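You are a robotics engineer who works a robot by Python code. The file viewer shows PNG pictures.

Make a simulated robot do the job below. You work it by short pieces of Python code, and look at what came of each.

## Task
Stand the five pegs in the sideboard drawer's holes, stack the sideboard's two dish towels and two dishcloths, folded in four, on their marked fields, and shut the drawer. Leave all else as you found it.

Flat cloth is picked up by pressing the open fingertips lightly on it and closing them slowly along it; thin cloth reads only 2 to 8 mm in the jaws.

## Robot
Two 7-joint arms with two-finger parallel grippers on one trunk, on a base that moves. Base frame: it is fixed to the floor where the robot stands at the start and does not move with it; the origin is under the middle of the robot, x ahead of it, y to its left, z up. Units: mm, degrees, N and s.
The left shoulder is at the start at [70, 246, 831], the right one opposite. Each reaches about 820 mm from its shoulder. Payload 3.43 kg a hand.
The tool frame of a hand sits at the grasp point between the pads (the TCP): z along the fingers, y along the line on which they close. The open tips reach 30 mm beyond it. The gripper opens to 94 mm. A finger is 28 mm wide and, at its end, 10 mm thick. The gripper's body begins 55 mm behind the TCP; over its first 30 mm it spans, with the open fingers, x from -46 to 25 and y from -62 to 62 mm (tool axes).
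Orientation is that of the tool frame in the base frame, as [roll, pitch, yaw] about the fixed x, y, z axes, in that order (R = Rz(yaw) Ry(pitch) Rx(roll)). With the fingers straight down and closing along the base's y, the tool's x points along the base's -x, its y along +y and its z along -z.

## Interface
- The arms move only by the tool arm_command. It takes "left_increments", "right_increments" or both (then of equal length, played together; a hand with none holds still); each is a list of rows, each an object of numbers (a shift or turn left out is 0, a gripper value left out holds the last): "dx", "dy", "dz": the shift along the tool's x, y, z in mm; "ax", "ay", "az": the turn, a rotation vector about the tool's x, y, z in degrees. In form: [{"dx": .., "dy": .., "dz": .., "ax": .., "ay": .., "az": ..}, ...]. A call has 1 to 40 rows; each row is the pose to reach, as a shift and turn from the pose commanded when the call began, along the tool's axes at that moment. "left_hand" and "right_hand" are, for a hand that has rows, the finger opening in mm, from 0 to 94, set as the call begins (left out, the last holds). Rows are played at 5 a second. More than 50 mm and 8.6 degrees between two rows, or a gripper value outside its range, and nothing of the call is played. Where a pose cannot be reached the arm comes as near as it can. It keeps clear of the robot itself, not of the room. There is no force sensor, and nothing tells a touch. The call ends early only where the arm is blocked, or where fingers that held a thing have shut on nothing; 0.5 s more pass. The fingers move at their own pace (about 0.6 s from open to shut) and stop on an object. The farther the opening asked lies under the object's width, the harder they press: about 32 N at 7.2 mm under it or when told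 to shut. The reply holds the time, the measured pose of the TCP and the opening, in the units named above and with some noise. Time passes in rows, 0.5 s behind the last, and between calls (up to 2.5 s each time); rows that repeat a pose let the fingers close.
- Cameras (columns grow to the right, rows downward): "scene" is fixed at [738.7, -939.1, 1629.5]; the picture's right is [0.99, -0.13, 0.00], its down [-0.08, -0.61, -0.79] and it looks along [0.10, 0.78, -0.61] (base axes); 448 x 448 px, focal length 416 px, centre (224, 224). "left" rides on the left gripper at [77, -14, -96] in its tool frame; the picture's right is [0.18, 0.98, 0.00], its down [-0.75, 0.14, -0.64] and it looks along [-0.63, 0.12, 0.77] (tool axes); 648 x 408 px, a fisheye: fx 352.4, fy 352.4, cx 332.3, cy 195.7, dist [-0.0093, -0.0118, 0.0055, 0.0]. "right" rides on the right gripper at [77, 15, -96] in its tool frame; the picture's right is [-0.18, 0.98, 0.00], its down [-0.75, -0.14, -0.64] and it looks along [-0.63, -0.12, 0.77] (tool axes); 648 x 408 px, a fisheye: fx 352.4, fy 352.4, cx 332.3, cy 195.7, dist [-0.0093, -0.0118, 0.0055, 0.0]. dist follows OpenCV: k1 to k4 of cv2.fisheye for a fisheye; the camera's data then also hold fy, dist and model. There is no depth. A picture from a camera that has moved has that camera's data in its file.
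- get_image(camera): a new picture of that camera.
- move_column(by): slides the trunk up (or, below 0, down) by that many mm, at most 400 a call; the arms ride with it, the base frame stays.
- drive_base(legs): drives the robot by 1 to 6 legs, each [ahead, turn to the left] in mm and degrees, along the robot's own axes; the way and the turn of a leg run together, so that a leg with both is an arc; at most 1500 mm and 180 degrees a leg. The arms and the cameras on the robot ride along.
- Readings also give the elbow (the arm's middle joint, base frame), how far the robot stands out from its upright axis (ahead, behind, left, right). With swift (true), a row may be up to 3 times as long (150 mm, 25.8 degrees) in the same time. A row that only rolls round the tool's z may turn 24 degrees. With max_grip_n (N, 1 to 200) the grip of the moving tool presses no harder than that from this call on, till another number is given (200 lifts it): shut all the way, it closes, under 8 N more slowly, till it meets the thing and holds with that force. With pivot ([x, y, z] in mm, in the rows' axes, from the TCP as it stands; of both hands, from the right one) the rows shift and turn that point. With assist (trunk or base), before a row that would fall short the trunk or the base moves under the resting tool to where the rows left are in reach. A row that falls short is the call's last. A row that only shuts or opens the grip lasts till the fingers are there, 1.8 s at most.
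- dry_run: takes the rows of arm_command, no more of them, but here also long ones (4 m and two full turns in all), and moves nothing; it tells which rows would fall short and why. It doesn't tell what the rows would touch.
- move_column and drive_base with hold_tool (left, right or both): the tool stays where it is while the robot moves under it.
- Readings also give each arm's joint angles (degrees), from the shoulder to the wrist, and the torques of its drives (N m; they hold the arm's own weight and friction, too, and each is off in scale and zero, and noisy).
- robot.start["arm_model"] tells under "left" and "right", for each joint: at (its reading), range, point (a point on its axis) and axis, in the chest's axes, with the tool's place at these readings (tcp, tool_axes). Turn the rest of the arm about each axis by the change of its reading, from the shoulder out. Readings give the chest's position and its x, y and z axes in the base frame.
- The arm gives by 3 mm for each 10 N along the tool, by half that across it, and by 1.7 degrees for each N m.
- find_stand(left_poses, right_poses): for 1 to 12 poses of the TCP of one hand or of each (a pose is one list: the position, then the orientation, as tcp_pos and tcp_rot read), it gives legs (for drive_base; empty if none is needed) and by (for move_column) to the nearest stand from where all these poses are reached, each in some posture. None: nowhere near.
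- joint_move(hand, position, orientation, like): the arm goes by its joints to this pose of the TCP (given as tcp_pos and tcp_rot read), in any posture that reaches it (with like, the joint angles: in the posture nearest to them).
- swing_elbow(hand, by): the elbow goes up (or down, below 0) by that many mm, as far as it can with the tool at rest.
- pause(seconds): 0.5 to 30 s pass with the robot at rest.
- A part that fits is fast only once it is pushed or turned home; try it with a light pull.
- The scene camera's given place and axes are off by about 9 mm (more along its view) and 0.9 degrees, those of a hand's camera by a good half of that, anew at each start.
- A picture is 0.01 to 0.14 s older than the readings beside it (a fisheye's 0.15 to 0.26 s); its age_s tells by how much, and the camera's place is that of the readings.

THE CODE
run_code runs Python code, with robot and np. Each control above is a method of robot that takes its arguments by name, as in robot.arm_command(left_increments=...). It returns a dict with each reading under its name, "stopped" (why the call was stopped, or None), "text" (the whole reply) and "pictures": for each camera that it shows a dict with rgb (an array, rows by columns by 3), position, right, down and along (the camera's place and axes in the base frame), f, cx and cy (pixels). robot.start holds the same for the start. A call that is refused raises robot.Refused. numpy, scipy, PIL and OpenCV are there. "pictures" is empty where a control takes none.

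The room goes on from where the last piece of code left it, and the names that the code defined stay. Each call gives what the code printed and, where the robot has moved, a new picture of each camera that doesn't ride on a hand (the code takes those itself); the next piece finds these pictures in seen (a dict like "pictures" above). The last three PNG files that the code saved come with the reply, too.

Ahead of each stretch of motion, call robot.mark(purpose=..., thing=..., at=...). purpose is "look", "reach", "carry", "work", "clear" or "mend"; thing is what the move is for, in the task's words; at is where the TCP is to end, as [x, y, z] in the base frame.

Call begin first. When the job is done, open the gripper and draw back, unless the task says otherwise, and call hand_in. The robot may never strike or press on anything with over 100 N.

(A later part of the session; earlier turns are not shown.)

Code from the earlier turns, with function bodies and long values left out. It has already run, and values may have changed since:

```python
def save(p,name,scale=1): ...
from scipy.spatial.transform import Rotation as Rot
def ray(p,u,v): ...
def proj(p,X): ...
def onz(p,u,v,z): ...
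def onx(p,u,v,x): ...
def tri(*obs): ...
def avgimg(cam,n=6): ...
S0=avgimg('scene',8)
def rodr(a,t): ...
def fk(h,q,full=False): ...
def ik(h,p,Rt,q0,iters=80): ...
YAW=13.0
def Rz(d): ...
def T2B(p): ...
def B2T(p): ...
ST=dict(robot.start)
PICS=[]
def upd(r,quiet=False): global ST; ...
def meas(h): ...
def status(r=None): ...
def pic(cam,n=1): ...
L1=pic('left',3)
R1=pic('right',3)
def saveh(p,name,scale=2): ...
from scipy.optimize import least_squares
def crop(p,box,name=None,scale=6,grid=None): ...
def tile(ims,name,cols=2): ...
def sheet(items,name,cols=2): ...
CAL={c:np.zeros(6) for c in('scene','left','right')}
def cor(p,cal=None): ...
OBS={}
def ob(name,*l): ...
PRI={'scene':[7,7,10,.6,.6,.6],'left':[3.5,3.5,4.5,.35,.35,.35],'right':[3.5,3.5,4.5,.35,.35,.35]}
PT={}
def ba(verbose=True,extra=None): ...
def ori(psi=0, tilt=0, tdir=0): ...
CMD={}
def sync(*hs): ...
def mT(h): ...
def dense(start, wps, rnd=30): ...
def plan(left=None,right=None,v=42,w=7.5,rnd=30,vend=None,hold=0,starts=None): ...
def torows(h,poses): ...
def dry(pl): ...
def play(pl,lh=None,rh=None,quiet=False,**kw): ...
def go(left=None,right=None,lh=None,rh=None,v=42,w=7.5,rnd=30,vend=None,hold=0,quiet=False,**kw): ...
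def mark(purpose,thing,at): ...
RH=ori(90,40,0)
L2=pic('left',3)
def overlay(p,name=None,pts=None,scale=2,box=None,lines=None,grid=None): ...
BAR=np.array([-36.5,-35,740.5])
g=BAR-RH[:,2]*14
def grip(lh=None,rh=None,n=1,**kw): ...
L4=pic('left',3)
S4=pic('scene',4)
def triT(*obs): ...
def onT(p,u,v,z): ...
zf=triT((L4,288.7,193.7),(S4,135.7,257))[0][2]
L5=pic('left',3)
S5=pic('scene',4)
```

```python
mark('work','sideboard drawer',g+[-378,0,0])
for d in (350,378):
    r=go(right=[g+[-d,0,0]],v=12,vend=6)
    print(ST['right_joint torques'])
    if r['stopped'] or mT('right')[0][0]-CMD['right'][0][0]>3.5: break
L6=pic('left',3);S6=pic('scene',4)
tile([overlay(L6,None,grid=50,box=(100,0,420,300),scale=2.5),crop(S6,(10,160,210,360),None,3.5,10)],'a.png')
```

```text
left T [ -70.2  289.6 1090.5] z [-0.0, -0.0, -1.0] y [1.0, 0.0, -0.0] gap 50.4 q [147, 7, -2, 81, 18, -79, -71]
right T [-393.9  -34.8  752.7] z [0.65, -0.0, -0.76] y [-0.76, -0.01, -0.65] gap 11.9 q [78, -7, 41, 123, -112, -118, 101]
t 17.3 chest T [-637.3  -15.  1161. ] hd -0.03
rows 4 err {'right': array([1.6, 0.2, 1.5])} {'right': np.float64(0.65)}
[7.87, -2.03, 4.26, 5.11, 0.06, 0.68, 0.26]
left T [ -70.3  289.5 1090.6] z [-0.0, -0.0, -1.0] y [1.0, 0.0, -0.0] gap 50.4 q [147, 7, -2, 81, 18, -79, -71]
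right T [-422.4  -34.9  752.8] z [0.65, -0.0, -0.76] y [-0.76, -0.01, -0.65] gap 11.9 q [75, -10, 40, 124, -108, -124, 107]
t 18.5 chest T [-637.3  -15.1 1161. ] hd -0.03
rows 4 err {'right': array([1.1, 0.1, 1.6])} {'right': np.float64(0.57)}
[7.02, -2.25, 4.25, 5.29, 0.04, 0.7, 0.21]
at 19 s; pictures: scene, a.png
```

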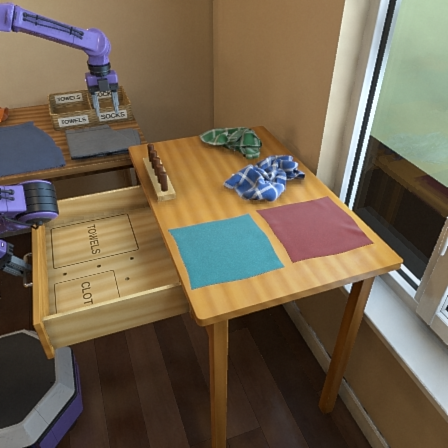

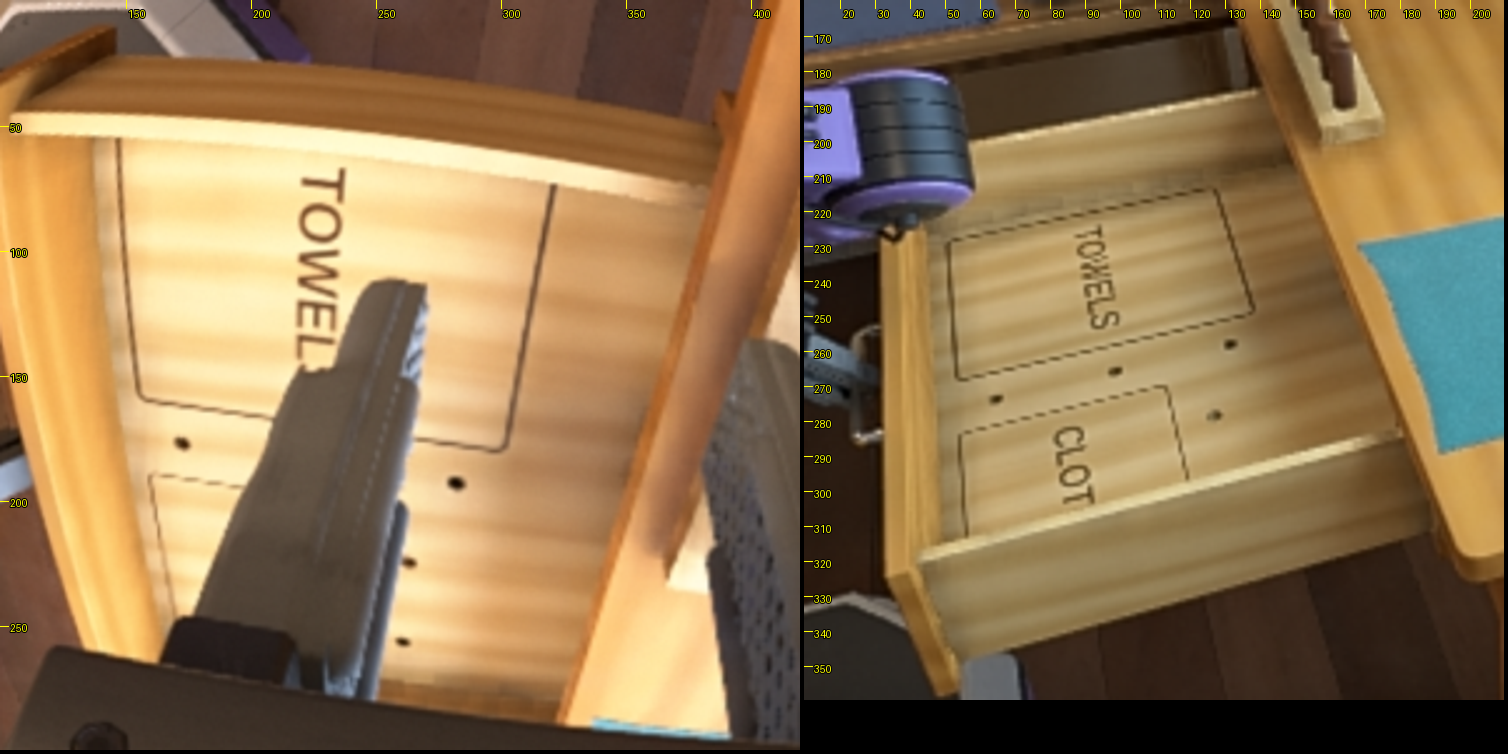

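```python
def pose6(p,Rm): return [round(float(x),1) for x in np.r_[T2B(p),Rot.from_matrix(Rz(YAW)@Rm).as_euler('xyz',degrees=True)]]
print('column',[onT(L2,u,v,220) for u,v in[(108,33),(112,95),(185,55),(185,92),(208,45),(208,88)]])
HOLES=np.array([[-309,-44,699],[-203,-45,699],[-100,-44.5,699],[-128,-132,699],[-127,-234,699]],float)
PEGS=np.array([[52+1.85*i,71+52.4*i,924] for i in range(5)])
ps=[pose6(PEGS[i]+[0,0,-12],ori(0)) for i in(0,4)]+[pose6(HOLES[i]+[0,0,52],ori(0)) for i in(0,4)]+[pose6(HOLES[i]+[0,0,150],ori(0)) for i in(0,4)]
print(robot.find_stand(left_poses=ps)['text'])
print(robot.find_stand(left_poses=ps[:3])['text'])
pc=CMD['right'][0]
pl=plan(right=[pc-RH[:,2]*40,([-420,-150,880],ori(90,20,0)),([-340,-320,920],ori(90))],left=[([-90,200,1060],ori(0))])
r=dry(pl)
```

```text
column [array([-729.9,   81.8,  220. ]), array([-735.1, -138. ,  220. ]), array([-456. ,   17.9,  220. ]), array([-456.1, -105.4,  220. ]), array([-384.2,   54.9,  220. ]), array([-379.4,  -83.7,  220. ])]
legs: [[75.0, 0.0], [0.0, -15.0]]
by: -100.0
legs: [[0.0, -26.6], [167.7, 0.0], [0.0, 26.6]]
by: 0.0
14 rows: right hand would fall short: row 3, 4, 5, 6, 7, 8, 9, 10, 11, 12, 13, 14 (row 3: the arm would meet the robot's body; short by 10.0 mm and 1.0 degrees; the last pose is in reach with the trunk moved by 50.0 mm; with assist the robot looks for a place from which the rows are in reach)
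at 19 s; pictures: scene
```

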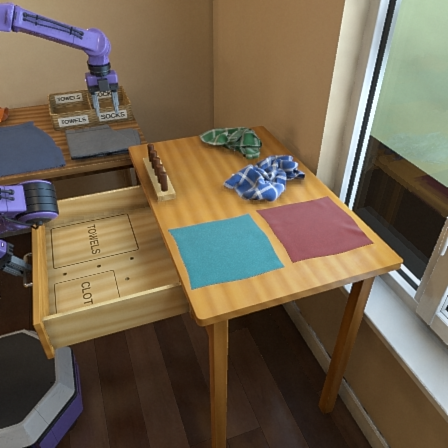

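```python
bar=BAR+[-377,0,0]
for t1,b1,nxt in [(25,40,([-400,-120,850],ori(90,5,0))),(20,40,([-380,-100,860],ori(90,0,0))),(20,42,([-400,-200,850],ori(90,0,0)))]:
    Ra=ori(90,t1,0)
    for last in [([-340,-320,920],ori(90)),([-300,-330,920],ori(90))]:
        pl=plan(right=[(bar-Ra[:,2]*b1,Ra),nxt,last],rnd=10)
        r=dry(pl)
```

```text
12 rows: right hand would fall short: row 3, 4, 5, 6, 7, 8, 9, 10, 11, 12 (row 3: the arm would meet the robot's body; short by 11.0 mm and 5.0 degrees; the last pose is in reach with the trunk moved by 50.0 mm; with assist the robot looks for a place from which the rows are in reach)
13 rows: right hand would fall short: row 3, 4, 5, 6, 7, 8, 9, 10, 11, 12, 13 (row 3: the arm would meet the robot's body; short by 8.0 mm and 4.0 degrees; another posture of the arm reaches the last pose; with assist the robot looks for a place from which the rows are in reach)
13 rows: right hand would fall short: row 4, 5, 6, 7, 8, 9, 10, 11, 12, 13 (row 4: the arm would meet the robot's body; short by 28.0 mm and 10.0 degrees; the last pose is in reach with the trunk moved by 50.0 mm; with assist the robot looks for a place from which the rows are in reach)
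14 rows: right hand would fall short: row 4, 5, 6, 7, 8, 9, 10, 11, 12, 13, 14 (row 4: the arm would meet the robot's body; short by 23.0 mm and 9.0 degrees; another posture of the arm reaches the last pose; with assist the robot looks for a place from which the rows are in reach)
13 rows: right hand would fall short: row 3, 4, 5, 6, 7, 8, 9, 10, 11, 12, 13 (row 3: the arm would meet the robot's body; short by 3.0 mm and 2.0 degrees; the last pose is in reach with the trunk moved by 50.0 mm; with assist the robot looks for a place from which the rows are in reach)
14 rows: right hand would fall short: row 4, 5, 6, 7, 8, 9, 10, 11, 12, 13, 14 (row 4: the arm would meet the robot's body; short by 21.0 mm and 8.0 degrees; another posture of the arm reaches the last pose; with assist the robot looks for a place from which the rows are in reach)
at 19 s; pictures: scene
```

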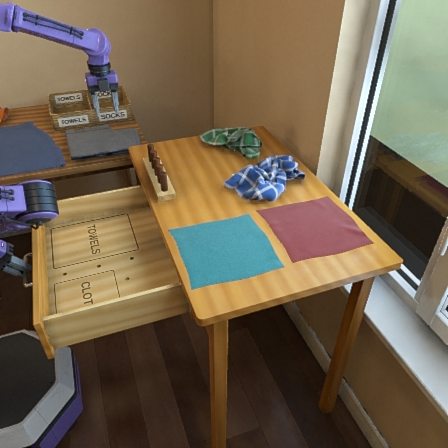

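```python
for t1,b1,nxt in [(18,30,[([-405,-30,850],ori(90,0,0)),[-300,-60,870]]),(18,30,[([-405,0,850],ori(80,-10,0)),([-290,-60,870],ori(90))])]:
    Ra=ori(90,t1,0)
    for last in [([-250,-320,920],ori(90))]:
        pl=plan(right=[(bar-Ra[:,2]*b1,Ra),*nxt,last],rnd=10)
        r=robot.dry_run(right_increments=torows('right',pl['right']));print(r['text'])
```

```text
right hand would fall short: row 4, 5, 6, 7, 8, 9, 10, 11, 12, 13, 14, 15, 16, 17 (row 4: the arm would meet the robot's body; short by 7.0 mm and 5.0 degrees; another posture of the arm reaches the last pose; with assist the robot looks for a place from which the rows are in reach)
right hand would fall short: row 4, 7 (row 4: the arm would meet the robot's body; short by 5.0 mm and 4.0 degrees; another posture of the arm reaches the last pose; with assist the robot looks for a place from which the rows are in reach)
at 19 s; pictures: scene
```

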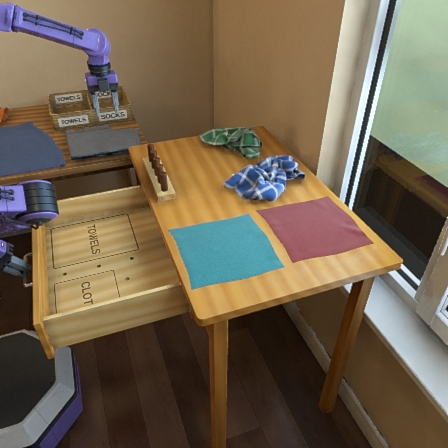

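```python
Ra=ori(90,15,0)
for mid in [[([-421,-25,805],ori(90,-4,0)),([-412,-10,850],ori(90,-18,0)),([-300,-60,870],ori(90,-8,0))],
            [([-421,-10,800],ori(85,-6,0)),([-412,10,850],ori(80,-22,0)),([-280,-40,870],ori(90,-10,0))]]:
    pl=plan(right=[(bar-Ra[:,2]*28,Ra),*mid,([-266,-270,915],ori(95))],rnd=10)
    r=robot.dry_run(right_increments=torows('right',pl['right']));print(r['text'])
    print([np.round(p).tolist() for p,_ in pl['right']])
```

```text
every row is in reach
[[-423.0, -35.0, 753.0], [-422.0, -35.0, 757.0], [-422.0, -35.0, 762.0], [-421.0, -35.0, 767.0], [-421.0, -32.0, 780.0], [-421.0, -28.0, 795.0], [-420.0, -23.0, 812.0], [-415.0, -15.0, 836.0], [-396.0, -17.0, 853.0], [-359.0, -34.0, 860.0], [-322.0, -50.0, 866.0], [-297.0, -78.0, 874.0], [-291.0, -118.0, 882.0], [-284.0, -158.0, 891.0], [-278.0, -198.0, 900.0], [-272.0, -232.0, 907.0], [-268.0, -256.0, 912.0], [-266.0, -270.0, 915.0]]
every row is in reach
[[-423.0, -35.0, 753.0], [-423.0, -35.0, 757.0], [-422.0, -35.0, 762.0], [-421.0, -34.0, 766.0], [-421.0, -28.0, 776.0], [-421.0, -20.0, 787.0], [-421.0, -12.0, 798.0], [-418.0, -3.0, 817.0], [-414.0, 5.0, 838.0], [-393.0, 3.0, 853.0], [-356.0, -11.0, 858.0], [-319.0, -25.0, 864.0], [-282.0, -41.0, 870.0], [-278.0, -80.0, 878.0], [-275.0, -120.0, 886.0], [-273.0, -159.0, 893.0], [-270.0, -199.0, 901.0], [-268.0, -232.0, 908.0], [-267.0, -256.0, 912.0], [-266.0, -270.0, 915.0]]
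at 19 s; pictures: scene
```

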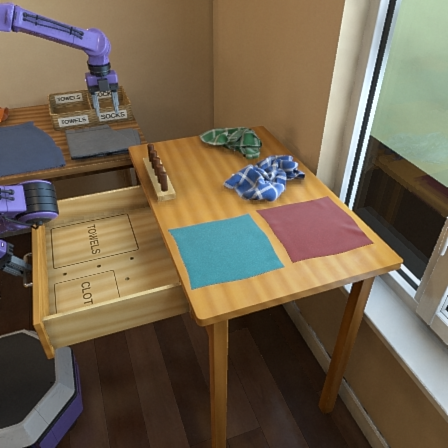

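```python
mid=[([-421,-25,805],ori(90,-4,0)),([-413,-10,856],ori(90,-18,0)),([-300,-60,875],ori(90,-8,0))]
pl=plan(right=[(bar-Ra[:,2]*28,Ra),*mid,([-266,-280,925],ori(98))],left=[([-117,192,1020],ori(10))],rnd=10)
pl={h:[CMD[h]]+x for h,x in pl.items()}
print(robot.dry_run(**{h+'_increments':torows(h,x) for h,x in pl.items()})['text'])
mark('clear','sideboard drawer handle',[-266,-280,925])
r=play(pl,rh=27,lh=50)
L7=pic('left',3);R7=pic('right',3)
if not r['stopped']:
    mark('reach','peg',[10,90,1020])
    upd(robot.drive_base(legs=[[100,-10]]));sync()
L8=pic('left',3);R8=pic('right',3)
overlay(L8,'left.png',{n:B2T(X) for n,X in PT.items()},grid=50);overlay(R8,'right.png',{i+1:X for i,X in enumerate(HOLES)},grid=50)
```

```text
every row is in reach
left T [-117.6  192.2 1020.6] z [-0.0, -0.0, -1.0] y [-0.18, 0.98, -0.0] gap 50.4 q [150, -11, -2, 98, 30, -62, 22]
right T [-266.  -280.1  924.9] z [0.0, 0.0, -1.0] y [-0.99, -0.14, -0.0] gap 26.8 q [100, 77, 70, 133, -65, -98, -12]
t 23.3 chest T [-637.5  -15.2 1161.2] hd -0.03
rows 20 err {'left': array([-0.6,  0.2,  0.6]), 'right': array([-0. , -0.1, -0.1])} {'left': np.float64(0.37), 'right': np.float64(0.1)}
left T [  10.3   90.7 1020.4] z [-0.0, -0.0, -1.0] y [-0.0, 1.0, -0.0] gap 50.4 q [150, -11, -2, 98, 30, -61, 22]
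right T [-217.3 -348.3  925.6] z [0.0, -0.0, -1.0] y [-1.0, 0.03, -0.0] gap 26.8 q [100, 77, 70, 133, -65, -98, -12]
t 25.1 chest T [-537.7  -23.7 1161.2] hd -9.9
at 25 s; pictures: scene, left.png, right.png
```

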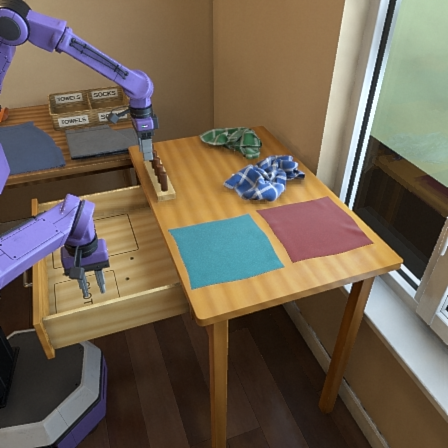

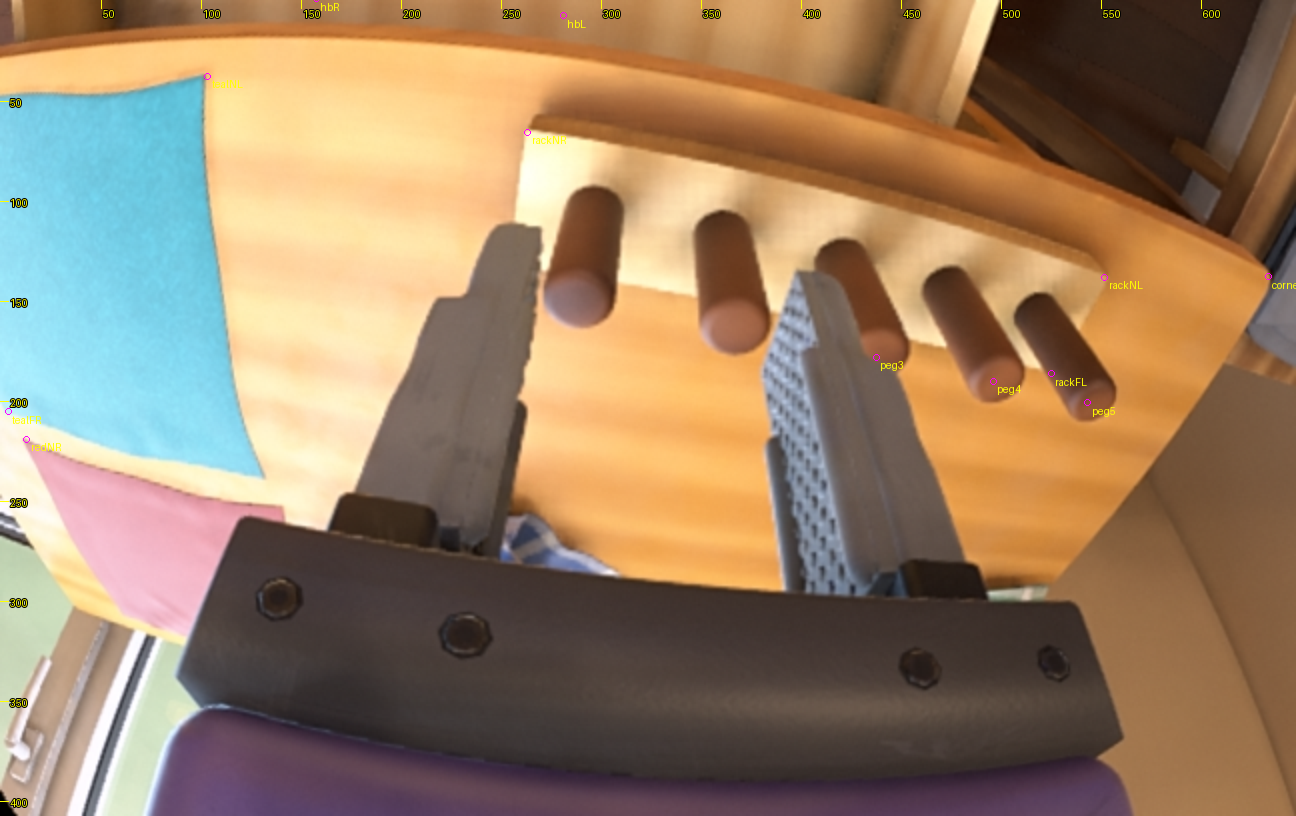

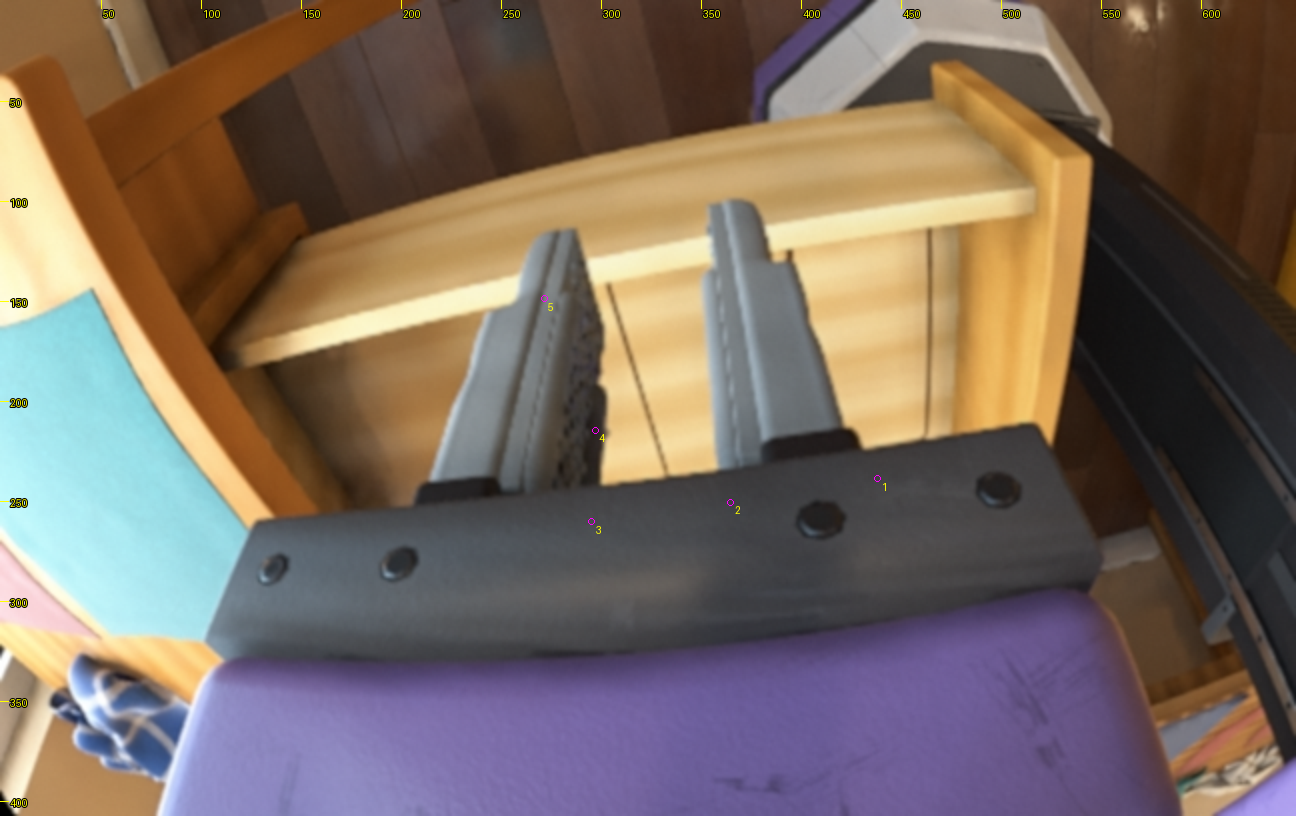

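```python
sheet([(L8,(255,50,420,185),4),(L8,(400,105,570,220),4),(L7,(200,120,460,300),4),(L8,(80,20,160,270),2.5)],'a.png',2)
overlay(L7,'left.png',{n:B2T(X) for n,X in PT.items()},grid=50)
```

```text
at 25 s; pictures: a.png, left.png
```

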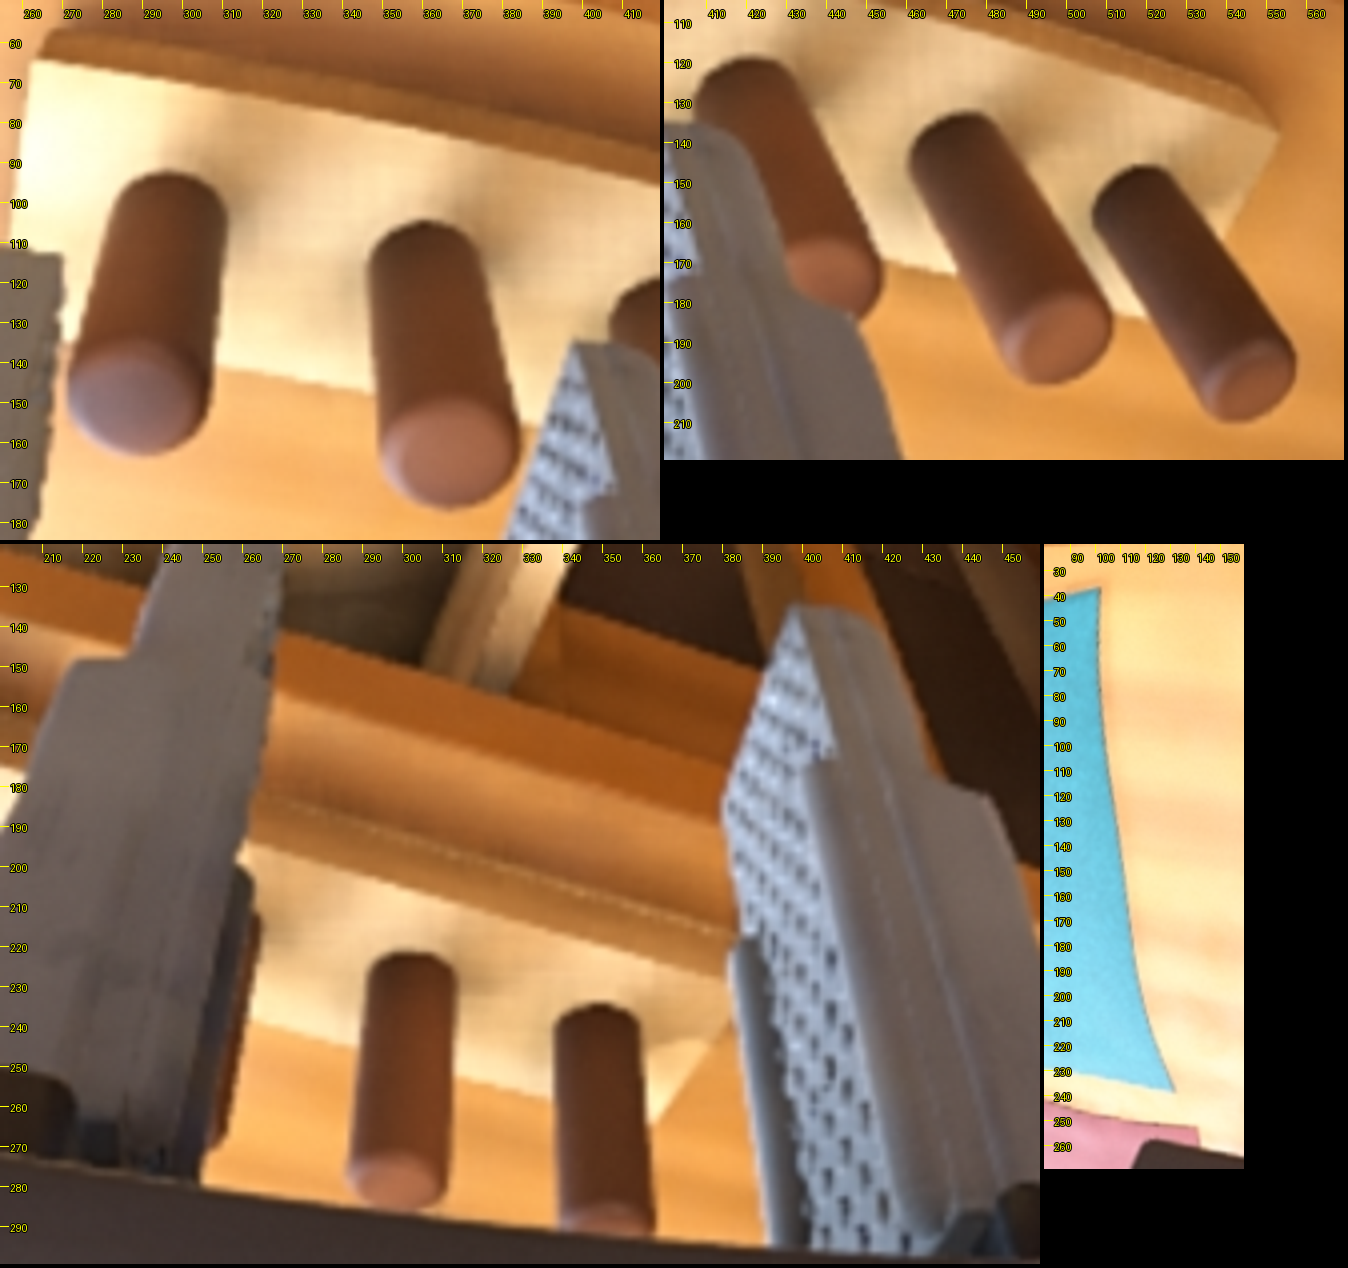

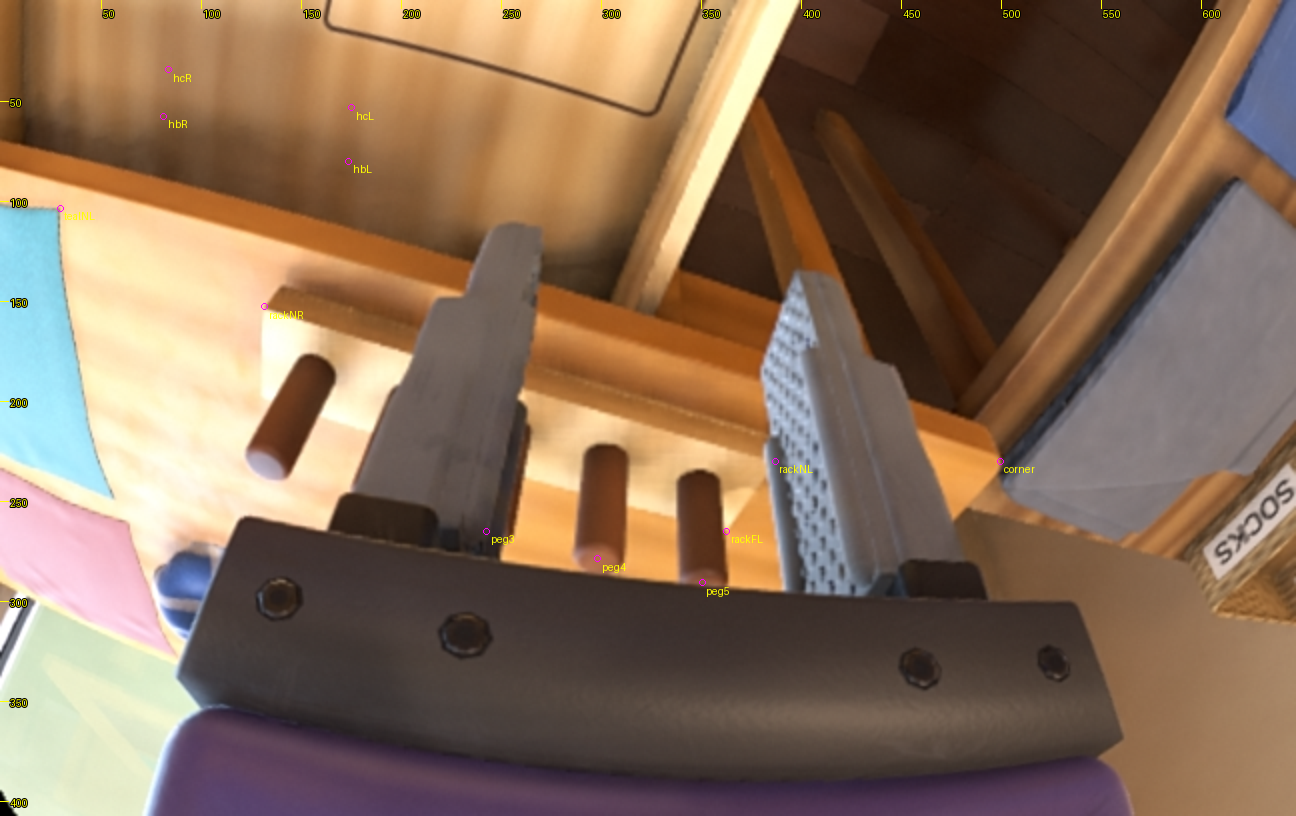

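```python
sheet([(L8,(235,100,285,150),7),(L8,(370,125,420,195),7),(L1,(185,95,235,145),7),(L1,(415,135,465,205),7),
       (R8,(260,105,310,175),7),(R8,(345,90,395,140),7),(R1,(195,120,245,190),7),(R1,(420,80,470,150),7)],'a.png',4)
def blob(p,u,v,r=9):
    g_=p['rgb'].astype(float).mean(2)
    for _ in range(2):
        u0,v0=int(round(u)),int(round(v));w=g_[v0-r:v0+r+1,u0-r:u0+r+1]
        bg=np.median(np.r_[w[0],w[-1],w[:,0],w[:,-1]]);mn=w.min()
        m=np.clip(((bg-w)/(bg-mn)-.25)/.5,0,1)
        from scipy import ndimage as ni
        lab,_n=ni.label(m>0);k=lab[np.unravel_index(w.argmin(),w.shape)];m=m*(lab==k)
        yy,xx=np.mgrid[-r:r+1,-r:r+1];u=u0+(m*xx).sum()/m.sum();v=v0+(m*yy).sum()/m.sum()
    return u,v,m.sum()
for p,l in((L6,[(172,176.5),(282,192.5),(263,224),(260,255.5)]),(S6,[(64.5,273.5),(98.5,265.5),(131.5,258),(127,278)])):
    for u,v in l: print(np.round(blob(p,u,v,6 if p is L6 else 4),2).tolist())
```

```text
[172.48, 176.92, 20.44]
[282.09, 192.82, 23.3]
[263.18, 224.64, 9.97]
[260.69, 256.36, 12.73]
[64.45, 273.56, 6.95]
[98.54, 265.56, 7.28]
[131.36, 257.83, 6.24]
[127.18, 278.27, 6.53]
at 25 s; pictures: a.png
```

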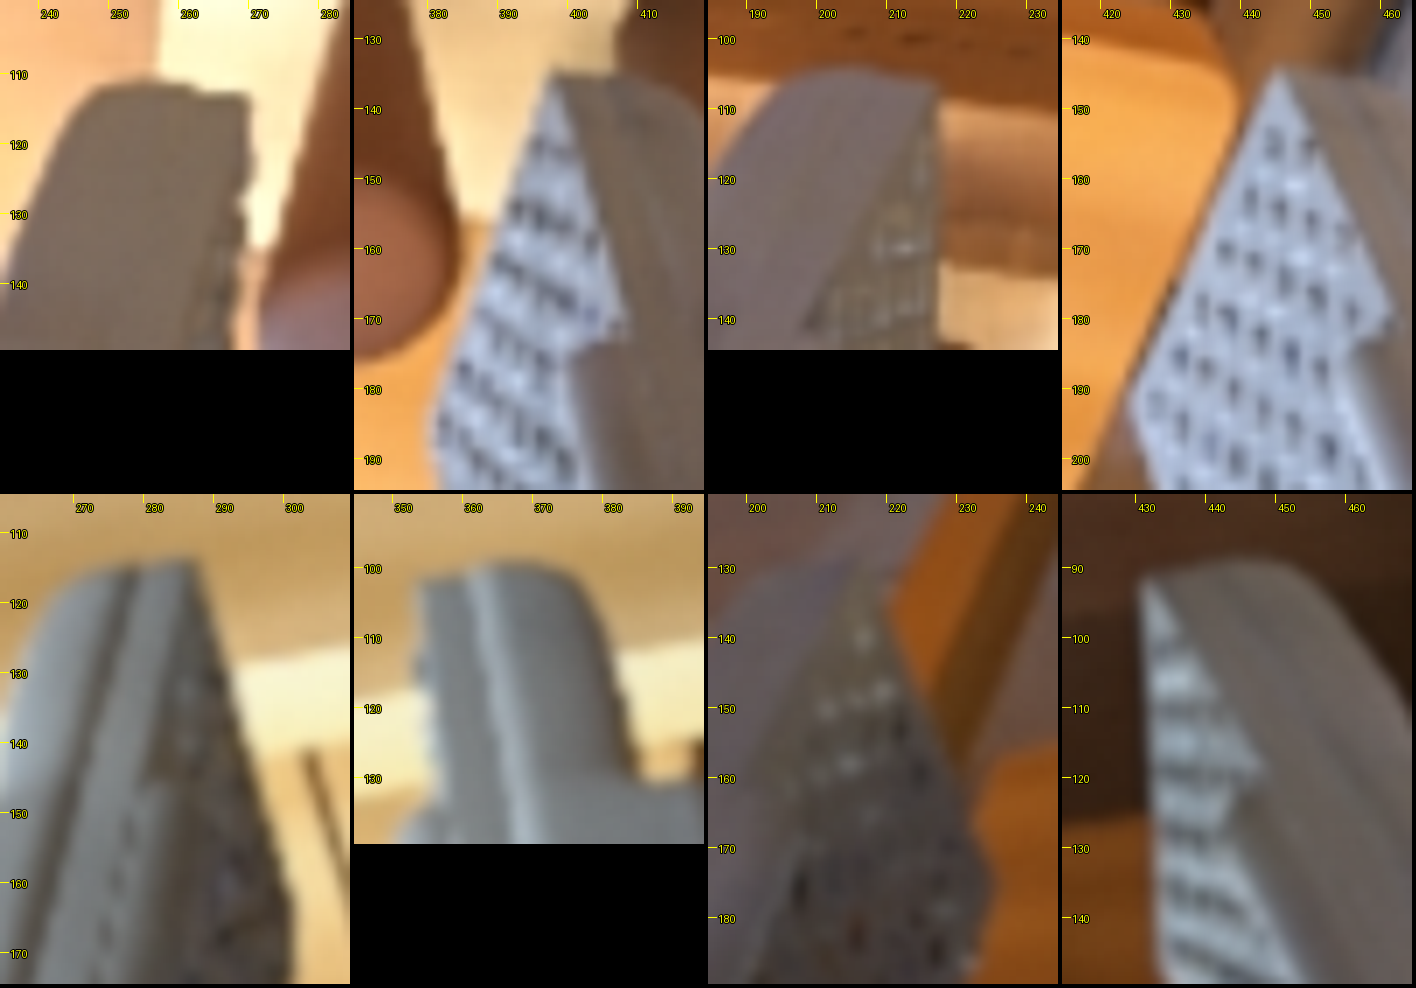

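```python
def pic(cam,n=1):
    rs=[robot.get_image(camera=cam) for _ in range(n)]
    p=dict(rs[-1]['pictures'][cam])
    if n>1:
        p['rgb']=np.mean([q['pictures'][cam]['rgb'].astype(float) for q in rs],0).round().astype(np.uint8)
        for k in('position','right','down','along'): p[k]=np.mean([q['pictures'][cam][k] for q in rs],0)
    for h in('left','right'):
        if h+'_tcp_pos' in rs[-1]:
            p[h]=p[h] if h=='right' else None
            p[h+'_tcp']=(np.mean([q[h+'_tcp_pos'] for q in rs],0),Rot.from_euler('xyz',[q[h+'_tcp_rot'] for q in rs],degrees=True).mean().as_matrix())
            p[h+'_gap']=rs[-1][h+'_finger_gap']
    upd(rs[-1],True)
    p['cam']=cam; p['id']=len(PICS); PICS.append(p); return p
CT={}
for h in('left','right'):
    p=pic(h,12);print([k for k in p])
    if h+'_tcp' in p: t,Rm=p[h+'_tcp']
    else: t,Rm=meas(h)
    q=dict(p);q['position']=Rm.T@(p['position']-t)
    for k in('right','down','along'): q[k]=Rm.T@p[k]
    CT[h]=q;print(np.round(q['position'],2).tolist(),[np.round(q[k],4).tolist() for k in('right','down','along')])
FO=[('left',1,-1,50.4,270.3,112.7),('left',1,1,50.4,397.7,133.7),('left',-1,1,50.4,379.3,184.3),('left',1,-1,93.9,217.3,106),('left',1,1,93.9,445.5,143.7),('left',-1,1,93.9,424,192),
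    ('right',1,-1,26.8,287.5,113.3),('right',1,1,26.8,352.8,101.3),('right',-1,-1,26.8,302,164.5),('right',1,1,93.9,430.5,91.3),('right',-1,-1,93.9,235.5,176),('right',1,-1,93.9,216.5,129)]
def ba(verbose=True,extra=None,only=None):
    names=list(OBS);cams=['scene','left','right']
    x0=np.r_[np.concatenate([CAL[c] for c in cams]),np.concatenate([tri(*[(cor(p),u,v) for p,u,v in OBS[n]])[0] for n in names]),14,30,0]
    def res(x):
        cal={c:x[6*i:6*i+6] for i,c in enumerate(cams)};r=[cal[c]/PRI[c] for c in cams];cache={}
        for j,n in enumerate(names):
            X=x[18+3*j:21+3*j]
            for p,u,v in OBS[n]:
                if p['id'] not in cache: cache[p['id']]=cor(p,cal)
                q=cache[p['id']];d=np.linalg.norm(X-q['position'])
                r.append((proj(q,X)-[u,v])/np.hypot(0.5,0.7*q['f']/d))
        fw,fz,fg=x[-3:];r.append([(fw-14)/1.,(fz-30)/1.,fg/1.]);ct={h:cor(CT[h],cal) for h in CT}
        for h,sx,sy,gp,u,v in FO: r.append((proj(ct[h],[sx*fw,sy*(gp+fg)/2,fz])-[u,v])/.7)
        if extra: r.append(extra({n:x[18+3*j:21+3*j] for j,n in enumerate(names)},cal))
        return np.concatenate(r)
    s=least_squares(res,x0,loss='soft_l1',f_scale=1.5)
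    for i,c in enumerate(cams): CAL[c]=s.x[6*i:6*i+6]
    C=np.linalg.inv(s.jac.T@s.jac);sd=np.sqrt(np.diag(C))
    for j,n in enumerate(names):
        PT[n]=s.x[18+3*j:21+3*j]
        if verbose and (only is None or n.startswith(only)): print(n,B2T(PT[n]),'sd',sd[18+3*j:21+3*j],'res',[round(float(np.linalg.norm(proj(cor(p),PT[n])-[u,v])),1) for p,u,v in OBS[n]])
    for i,c in enumerate(cams): print(c,np.round(CAL[c],2).tolist(),np.round(sd[6*i:6*i+6],2).tolist())
    fw,fz,fg=s.x[-3:];print('finger',s.x[-3:],[round(float(np.linalg.norm(proj(cor(CT[h]),[sx*fw,sy*(gp+fg)/2,fz])-[u,v])),1) for h,sx,sy,gp,u,v in FO])
ob('peg1',(L8,288,149),(L7,132.5,232),(S0,162.5,173.3));ob('peg2',(L8,366.7,162.7),(S0,159,165.3))
ob('peg4',(L8,497,188.7),(L7,298.3,278.7));ob('peg5',(L8,545,199.5))
ob('rackNR',(L8,262,64.3));ob('rackNL',(L8,553.5,137.5));ob('rackFL',(L7,362.7,264.7));ob('tealNL',(L8,101.5,36.5))
ob('tealFL',(L8,131,238.5),(S0,248.5,212.7),(L7,56,248.5));ob('redNL',(L8,141,252.5),(S0,255.5,209.5),(L7,63.3,260))
ob('h1',(L6,172.48,176.92),(S6,64.45,273.56));ob('h3',(L6,282.09,192.82),(S6,131.36,257.83));ob('h4',(L6,262.8,224.64),(S6,127.18,278.27))
ba()
```

```text
['position', 'right', 'down', 'along', 'f', 'cx', 'cy', 'fy', 'dist', 'model', 'age_s', 'rgb', 'cam', 'id']
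[76.85, -14.85, -96.34] [[0.1839, 0.983, 0.0002], [-0.7537, 0.1411, -0.6419], [-0.631, 0.1179, 0.7668]]
['position', 'right', 'down', 'along', 'f', 'cx', 'cy', 'fy', 'dist', 'model', 'age_s', 'rgb', 'cam', 'id']
[76.3, 14.87, -96.09] [[-0.1839, 0.983, 0.0004], [-0.7539, -0.1407, -0.6417], [-0.6307, -0.1183, 0.767]]
hbL [ -0.9  36.  740.2] sd [0.8 0.7 1.2] res [0.3, 0.5, 1.7, 0.2, 1.6, 1.2]
hbR [  -1.5 -105.7  739.6] sd [1.2 1.2 1.9] res [0.3, 0.9, 0.5, 1.2]
tealNL [  14.9 -114.   841.7] sd [0.8 0.7 1. ] res [1.0, 0.4, 0.4, 1.3, 0.8, 0.4]
tealFR [ 272.4 -379.3  841.1] sd [2.2 2.1 2. ] res [0.1, 0.1]
tealNR [  12.4 -371.9  839.9] sd [1.7 2.  1.9] res [0.3, 0.3]
redNR [ 301.5 -372.1  840.1] sd [2.3 2.1 2.1] res [0.1, 0.1]
corner [  0.3 458.  840.9] sd [1.1 1.6 1.7] res [0.3, 0.4, 0.7, 0.5]
rackNL [ 28.9 311.1 862.1] sd [0.7 0.8 1.4] res [0.5, 0.1, 0.4, 0.5, 0.5]
rackNR [ 23.5  41.  861. ] sd [0.8 0.6 1.4] res [0.3, 0.4, 0.5, 0.8, 0.5]
peg5 [ 58.9 279.4 926.1] sd [0.7 0.7 1.3] res [0.4, 0.2, 0.3, 0.5, 0.2]
peg4 [ 57.2 227.4 926.4] sd [0.7 0.6 1.2] res [0.2, 0.2, 0.5, 0.3, 0.6]
peg3 [ 56.6 175.8 926.4] sd [1.5 1.1 2. ] res [0.2, 0.2]
rackFL [ 88.2 309.9 863.4] sd [1.3 0.9 1.9] res [0.4, 0.4, 0.3]
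hcL [-36.   32.2 740.8] sd [0.9 0.8 1.2] res [1.3, 1.1, 0.4, 1.6]
hcR [ -35.7 -101.9  741.9] sd [1.2 1.2 2.1] res [0.1, 0.4, 0.3]
peg1 [ 54.8  72.1 926.4] sd [1.3 0.7 1.9] res [0.7, 1.3, 0.9]
peg2 [ 55.7 124.3 925.3] sd [1.4 1.3 2.5] res [0.3, 0.3]
tealFL [ 278.  -122.6  841.7] sd [2.  1.2 1.7] res [0.4, 0.1, 0.4]
redNL [ 305.5 -114.1  840.9] sd [2.1 1.1 1.7] res [0.2, 0.4, 0.1]
h1 [-307.   -45.5  700.1] sd [1.4 1.9 2.1] res [0.3, 0.4]
h3 [-97.1 -44.8 700.4] sd [1.2 1.7 2. ] res [0.3, 0.4]
h4 [-127.2 -133.5  700.5] sd [1.3 1.9 2. ] res [0.1, 0.2]
scene [0.59, 3.95, 4.54, -0.02, 0.04, -0.26] [4.95, 4.74, 5.52, 0.2, 0.2, 0.18]
left [1.04, -2.48, -1.13, -0.22, 0.33, 0.03] [0.26, 0.64, 0.93, 0.07, 0.07, 0.09]
right [1.77, 6.47, -8.49, 0.15, 0.21, 0.03] [0.29, 0.72, 1.07, 0.09, 0.07, 0.11]
finger [13.8 29.5  1.9] [0.3, 0.4, 1.0, 0.7, 1.1, 0.4, 0.6, 0.6, 0.6, 0.3, 0.5, 1.0]
at 25 s; pictures: none, as the robot has not moved
```

```python
def pic(cam,n=1):
    rs=[robot.get_image(camera=cam) for _ in range(n)]
    p=dict(rs[-1]['pictures'][cam])
    if n>1:
        p['rgb']=np.mean([q['pictures'][cam]['rgb'].astype(float) for q in rs],0).round().astype(np.uint8)
        for k in('position','right','down','along'): p[k]=np.mean([q['pictures'][cam][k] for q in rs],0)
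    p['cam']=cam; p['id']=len(PICS); PICS.append(p); return p
CT['left']['position']=np.array([76.7,-14.5,-96.2]);CT['right']['position']=np.array([76.7,14.5,-96.2])
def tcp_of(p):
    # tool pose (table frame) from the camera data of a hand picture
    c=CT[p['cam']];A=np.array([p['right'],p['down'],p['along']]).T;B=np.array([c['right'],c['down'],c['along']]).T
    U,_,Vt=np.linalg.svd(A@B.T);Rm=U@Vt
    return B2T(p['position']-Rm@c['position']),Rz(-YAW)@Rm
ba(False)
ZT=840.;PEGS=np.array([[54.3,72.1,926.5],[55.5,124,926.5],[56.5,175.8,926.5],[57.5,227.5,926.5],[58.8,279.4,926.5]])
gp=PEGS[0]+[0,0,-12.5]
mark('reach','peg 1',gp)
go(left=[(gp+[0,0,58],ori(0)),gp],lh=36,v=30,rnd=15,vend=6)
L9=pic('left',3);print(tcp_of(L9)[0])
overlay(L9,'left.png',{i+1:X for i,X in enumerate(PEGS)},grid=50)
```

```text
scene [0.61, 4.22, 5.26, -0.02, 0.03, -0.24] [4.95, 4.75, 5.54, 0.2, 0.21, 0.18]
left [0.63, -2.7, -1.03, -0.22, 0.37, 0.05] [0.26, 0.62, 0.91, 0.07, 0.07, 0.09]
right [2.29, 6.65, -8.07, 0.19, 0.18, 0.03] [0.29, 0.7, 1.05, 0.09, 0.07, 0.11]
finger [13.8 29.7  1.9] [0.2, 0.4, 1.0, 0.5, 1.0, 0.4, 0.6, 0.6, 0.5, 0.3, 0.5, 1.0]
left T [ 55.1  71.6 913.6] z [-0.0, -0.0, -1.0] y [-0.0, 1.0, -0.0] gap 36.3 q [129, -11, -3, 84, 28, -53, 21]
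right T [-216.6 -348.9  925. ] z [0.0, -0.0, -1.0] y [-1.0, 0.03, -0.0] gap 26.8 q [100, 77, 70, 133, -65, -98, -12]
t 26.9 chest T [-536.7  -24.4 1161.2] hd -9.9
rows 7 err {'left': array([ 0.8, -0.5, -0.4])} {'left': np.float64(0.22)}
[ 55.2  71.2 913.6]
at 27 s; pictures: scene, left.png
```

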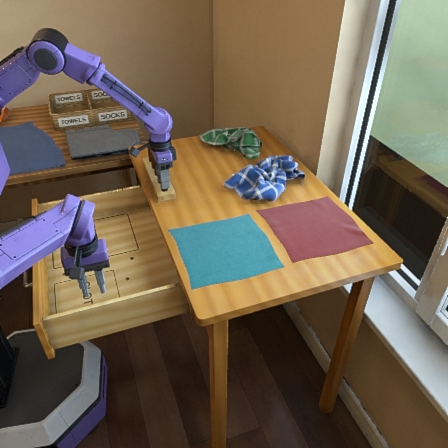

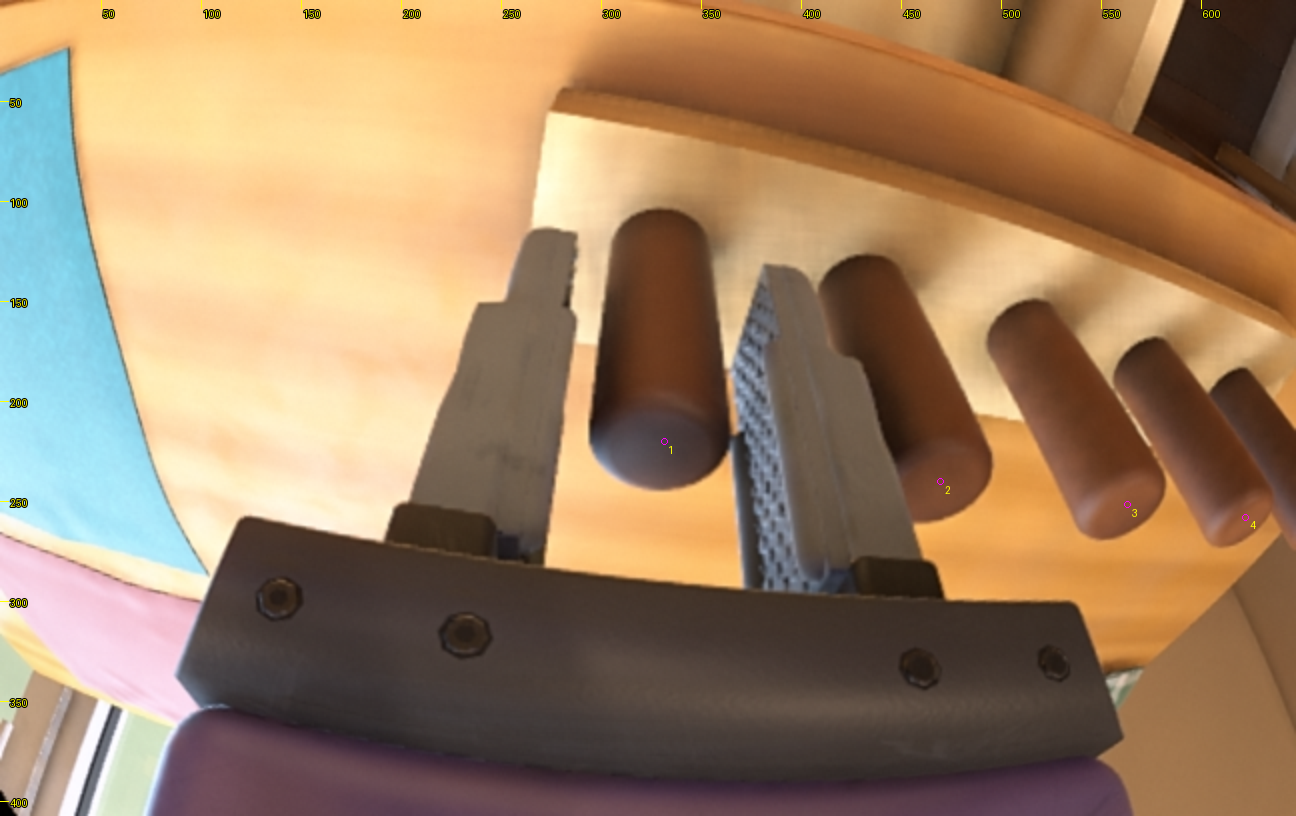

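```python
def lookat(h,cam,tgt,off=30):
    d=np.array(tgt,float)-cam;az=np.degrees(np.arctan2(d[1],d[0]));an=np.degrees(np.arctan2(np.hypot(d[0],d[1]),-d[2]))
    Rm=ori(az+(8 if h=='right' else -8),an-off,az);return (np.array(cam,float)-Rm@CT[h]['position'],Rm)
HOLES=np.array([[-307,-45.5,700.2],[-202,-45.2,700.2],[-97.3,-45,700.2],[-127,-133.5,700.2],[-126,-235,700.2]])
grip(lh=0)
L10=pic('left',3)
rv=lookat('right',np.array([-200,-440,980.]),HOLES[2]+[-30,0,30]);print(rv[0])
tp=HOLES[2]+[0,0,125]
pl=plan(left=[gp+[0,0,52],[-85,-30,950],tp],right=[rv],v=36,rnd=18,vend=8)
print(robot.dry_run(**{h+'_increments':torows(h,x) for h,x in pl.items()})['text'])
print([np.round(p).tolist() for p,_ in pl['left']])
```

```text
left T [ 55.2  71.5 913.2] z [-0.0, -0.0, -1.0] y [-0.0, 1.0, -0.0] gap 22.7 q [129, -11, -3, 84, 28, -53, 21]
right T [-216.7 -348.9  925.1] z [0.0, -0.0, -1.0] y [-1.0, 0.03, -0.0] gap 26.8 q [100, 77, 70, 133, -65, -98, -12]
t 27.5 chest T [-536.9  -24.5 1161.2] hd -9.9
rows 1 err {'left': array([ 0.9, -0.6, -0.8])} {'left': np.float64(0.22)}
[-175.7 -328.4  931.9]
every row is in reach
[[54.0, 72.0, 930.0], [53.0, 71.0, 958.0], [26.0, 52.0, 963.0], [-2.0, 31.0, 960.0], [-30.0, 10.0, 956.0], [-58.0, -10.0, 953.0], [-84.0, -30.0, 942.0], [-89.0, -35.0, 908.0], [-92.0, -39.0, 874.0], [-95.0, -42.0, 849.0], [-97.0, -44.0, 833.0], [-97.0, -45.0, 825.0]]
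at 28 s; pictures: scene
```

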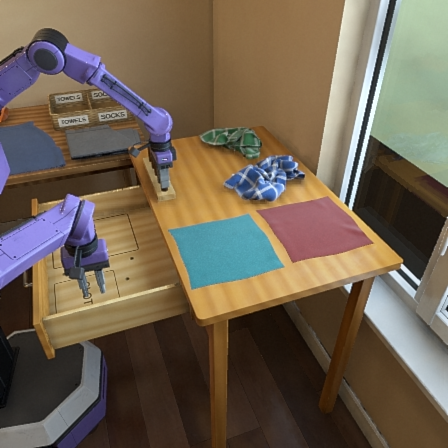

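```python
mark('carry','peg 1',tp)
go(left=[gp+[0,0,50]],v=22,vend=22)
L11=pic('left',3);S11=pic('scene',6)
tile([overlay(L11,None,{n:B2T(X) for n,X in PT.items() if n.startswith('rack')},box=(200,0,600,300),scale=2,grid=50),crop(S11,(135,140,195,210),None,9,10)],'a.png')
```

```text
left T [ 55.1  71.2 964.1] z [-0.0, -0.0, -1.0] y [-0.0, 1.0, -0.0] gap 22.7 q [136, -11, -2, 85, 28, -59, 24]
right T [-216.9 -348.8  925.1] z [0.0, -0.0, -1.0] y [-1.0, 0.03, -0.0] gap 26.8 q [100, 77, 70, 133, -65, -98, -12]
t 28.8 chest T [-537.2  -24.4 1161.2] hd -9.9
rows 4 err {'left': array([ 0.8, -0.9,  0.1])} {'left': np.float64(0.22)}
at 29 s; pictures: scene, a.png
```

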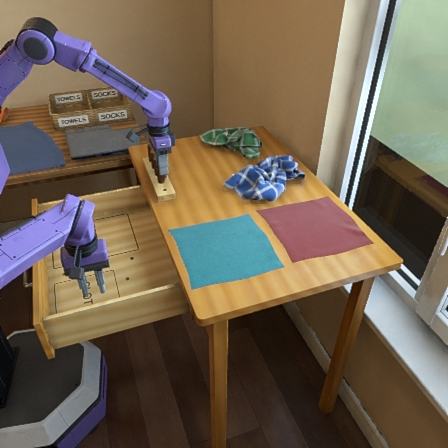

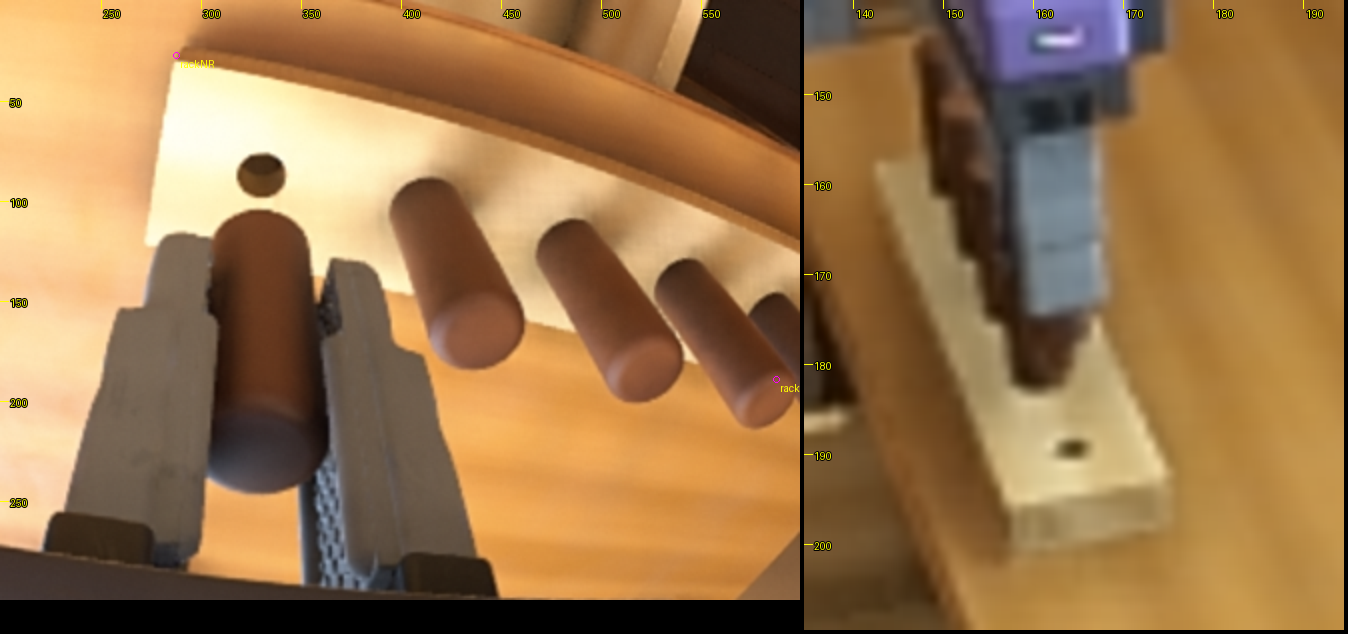

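```python
tp=HOLES[2]+[-0.5,0.5,102]
mark('carry','peg 1',tp+[0,0,-51])
go(left=[[-85,-30,950],tp],right=[rv],rh=94,v=38,rnd=30,vend=8)
L12=pic('left',4);R12=pic('right',4)
tile([overlay(L12,None,{i+1:X for i,X in enumerate(HOLES)},box=(100,0,500,300),scale=2,grid=50),overlay(R12,None,{i+1:X for i,X in enumerate(HOLES)},box=(200,0,500,260),scale=2.4,grid=50)],'a.png')
sheet([(L11,(300,60,360,120),8),(L12,(300,60,360,120),8)],'b.png')
```

```text
left T [-97.5 -45.1 801.8] z [-0.0, -0.0, -1.0] y [-0.0, 1.0, -0.0] gap 22.7 q [123, -16, 20, 100, -13, -27, 59]
right T [-174.9 -328.6  931.3] z [0.08, 0.46, -0.88] y [-1.0, 0.06, -0.06] gap 93.9 q [96, 80, 73, 123, -52, -73, -42]
t 31.5 chest T [-537.1  -24.4 1161.1] hd -9.9
rows 11 err {'left': array([ 0.3, -0.6, -0.4]), 'right': array([ 0.8, -0.1, -0.6])} {'left': np.float64(0.17), 'right': np.float64(0.23)}
at 31 s; pictures: scene, a.png, b.png
```

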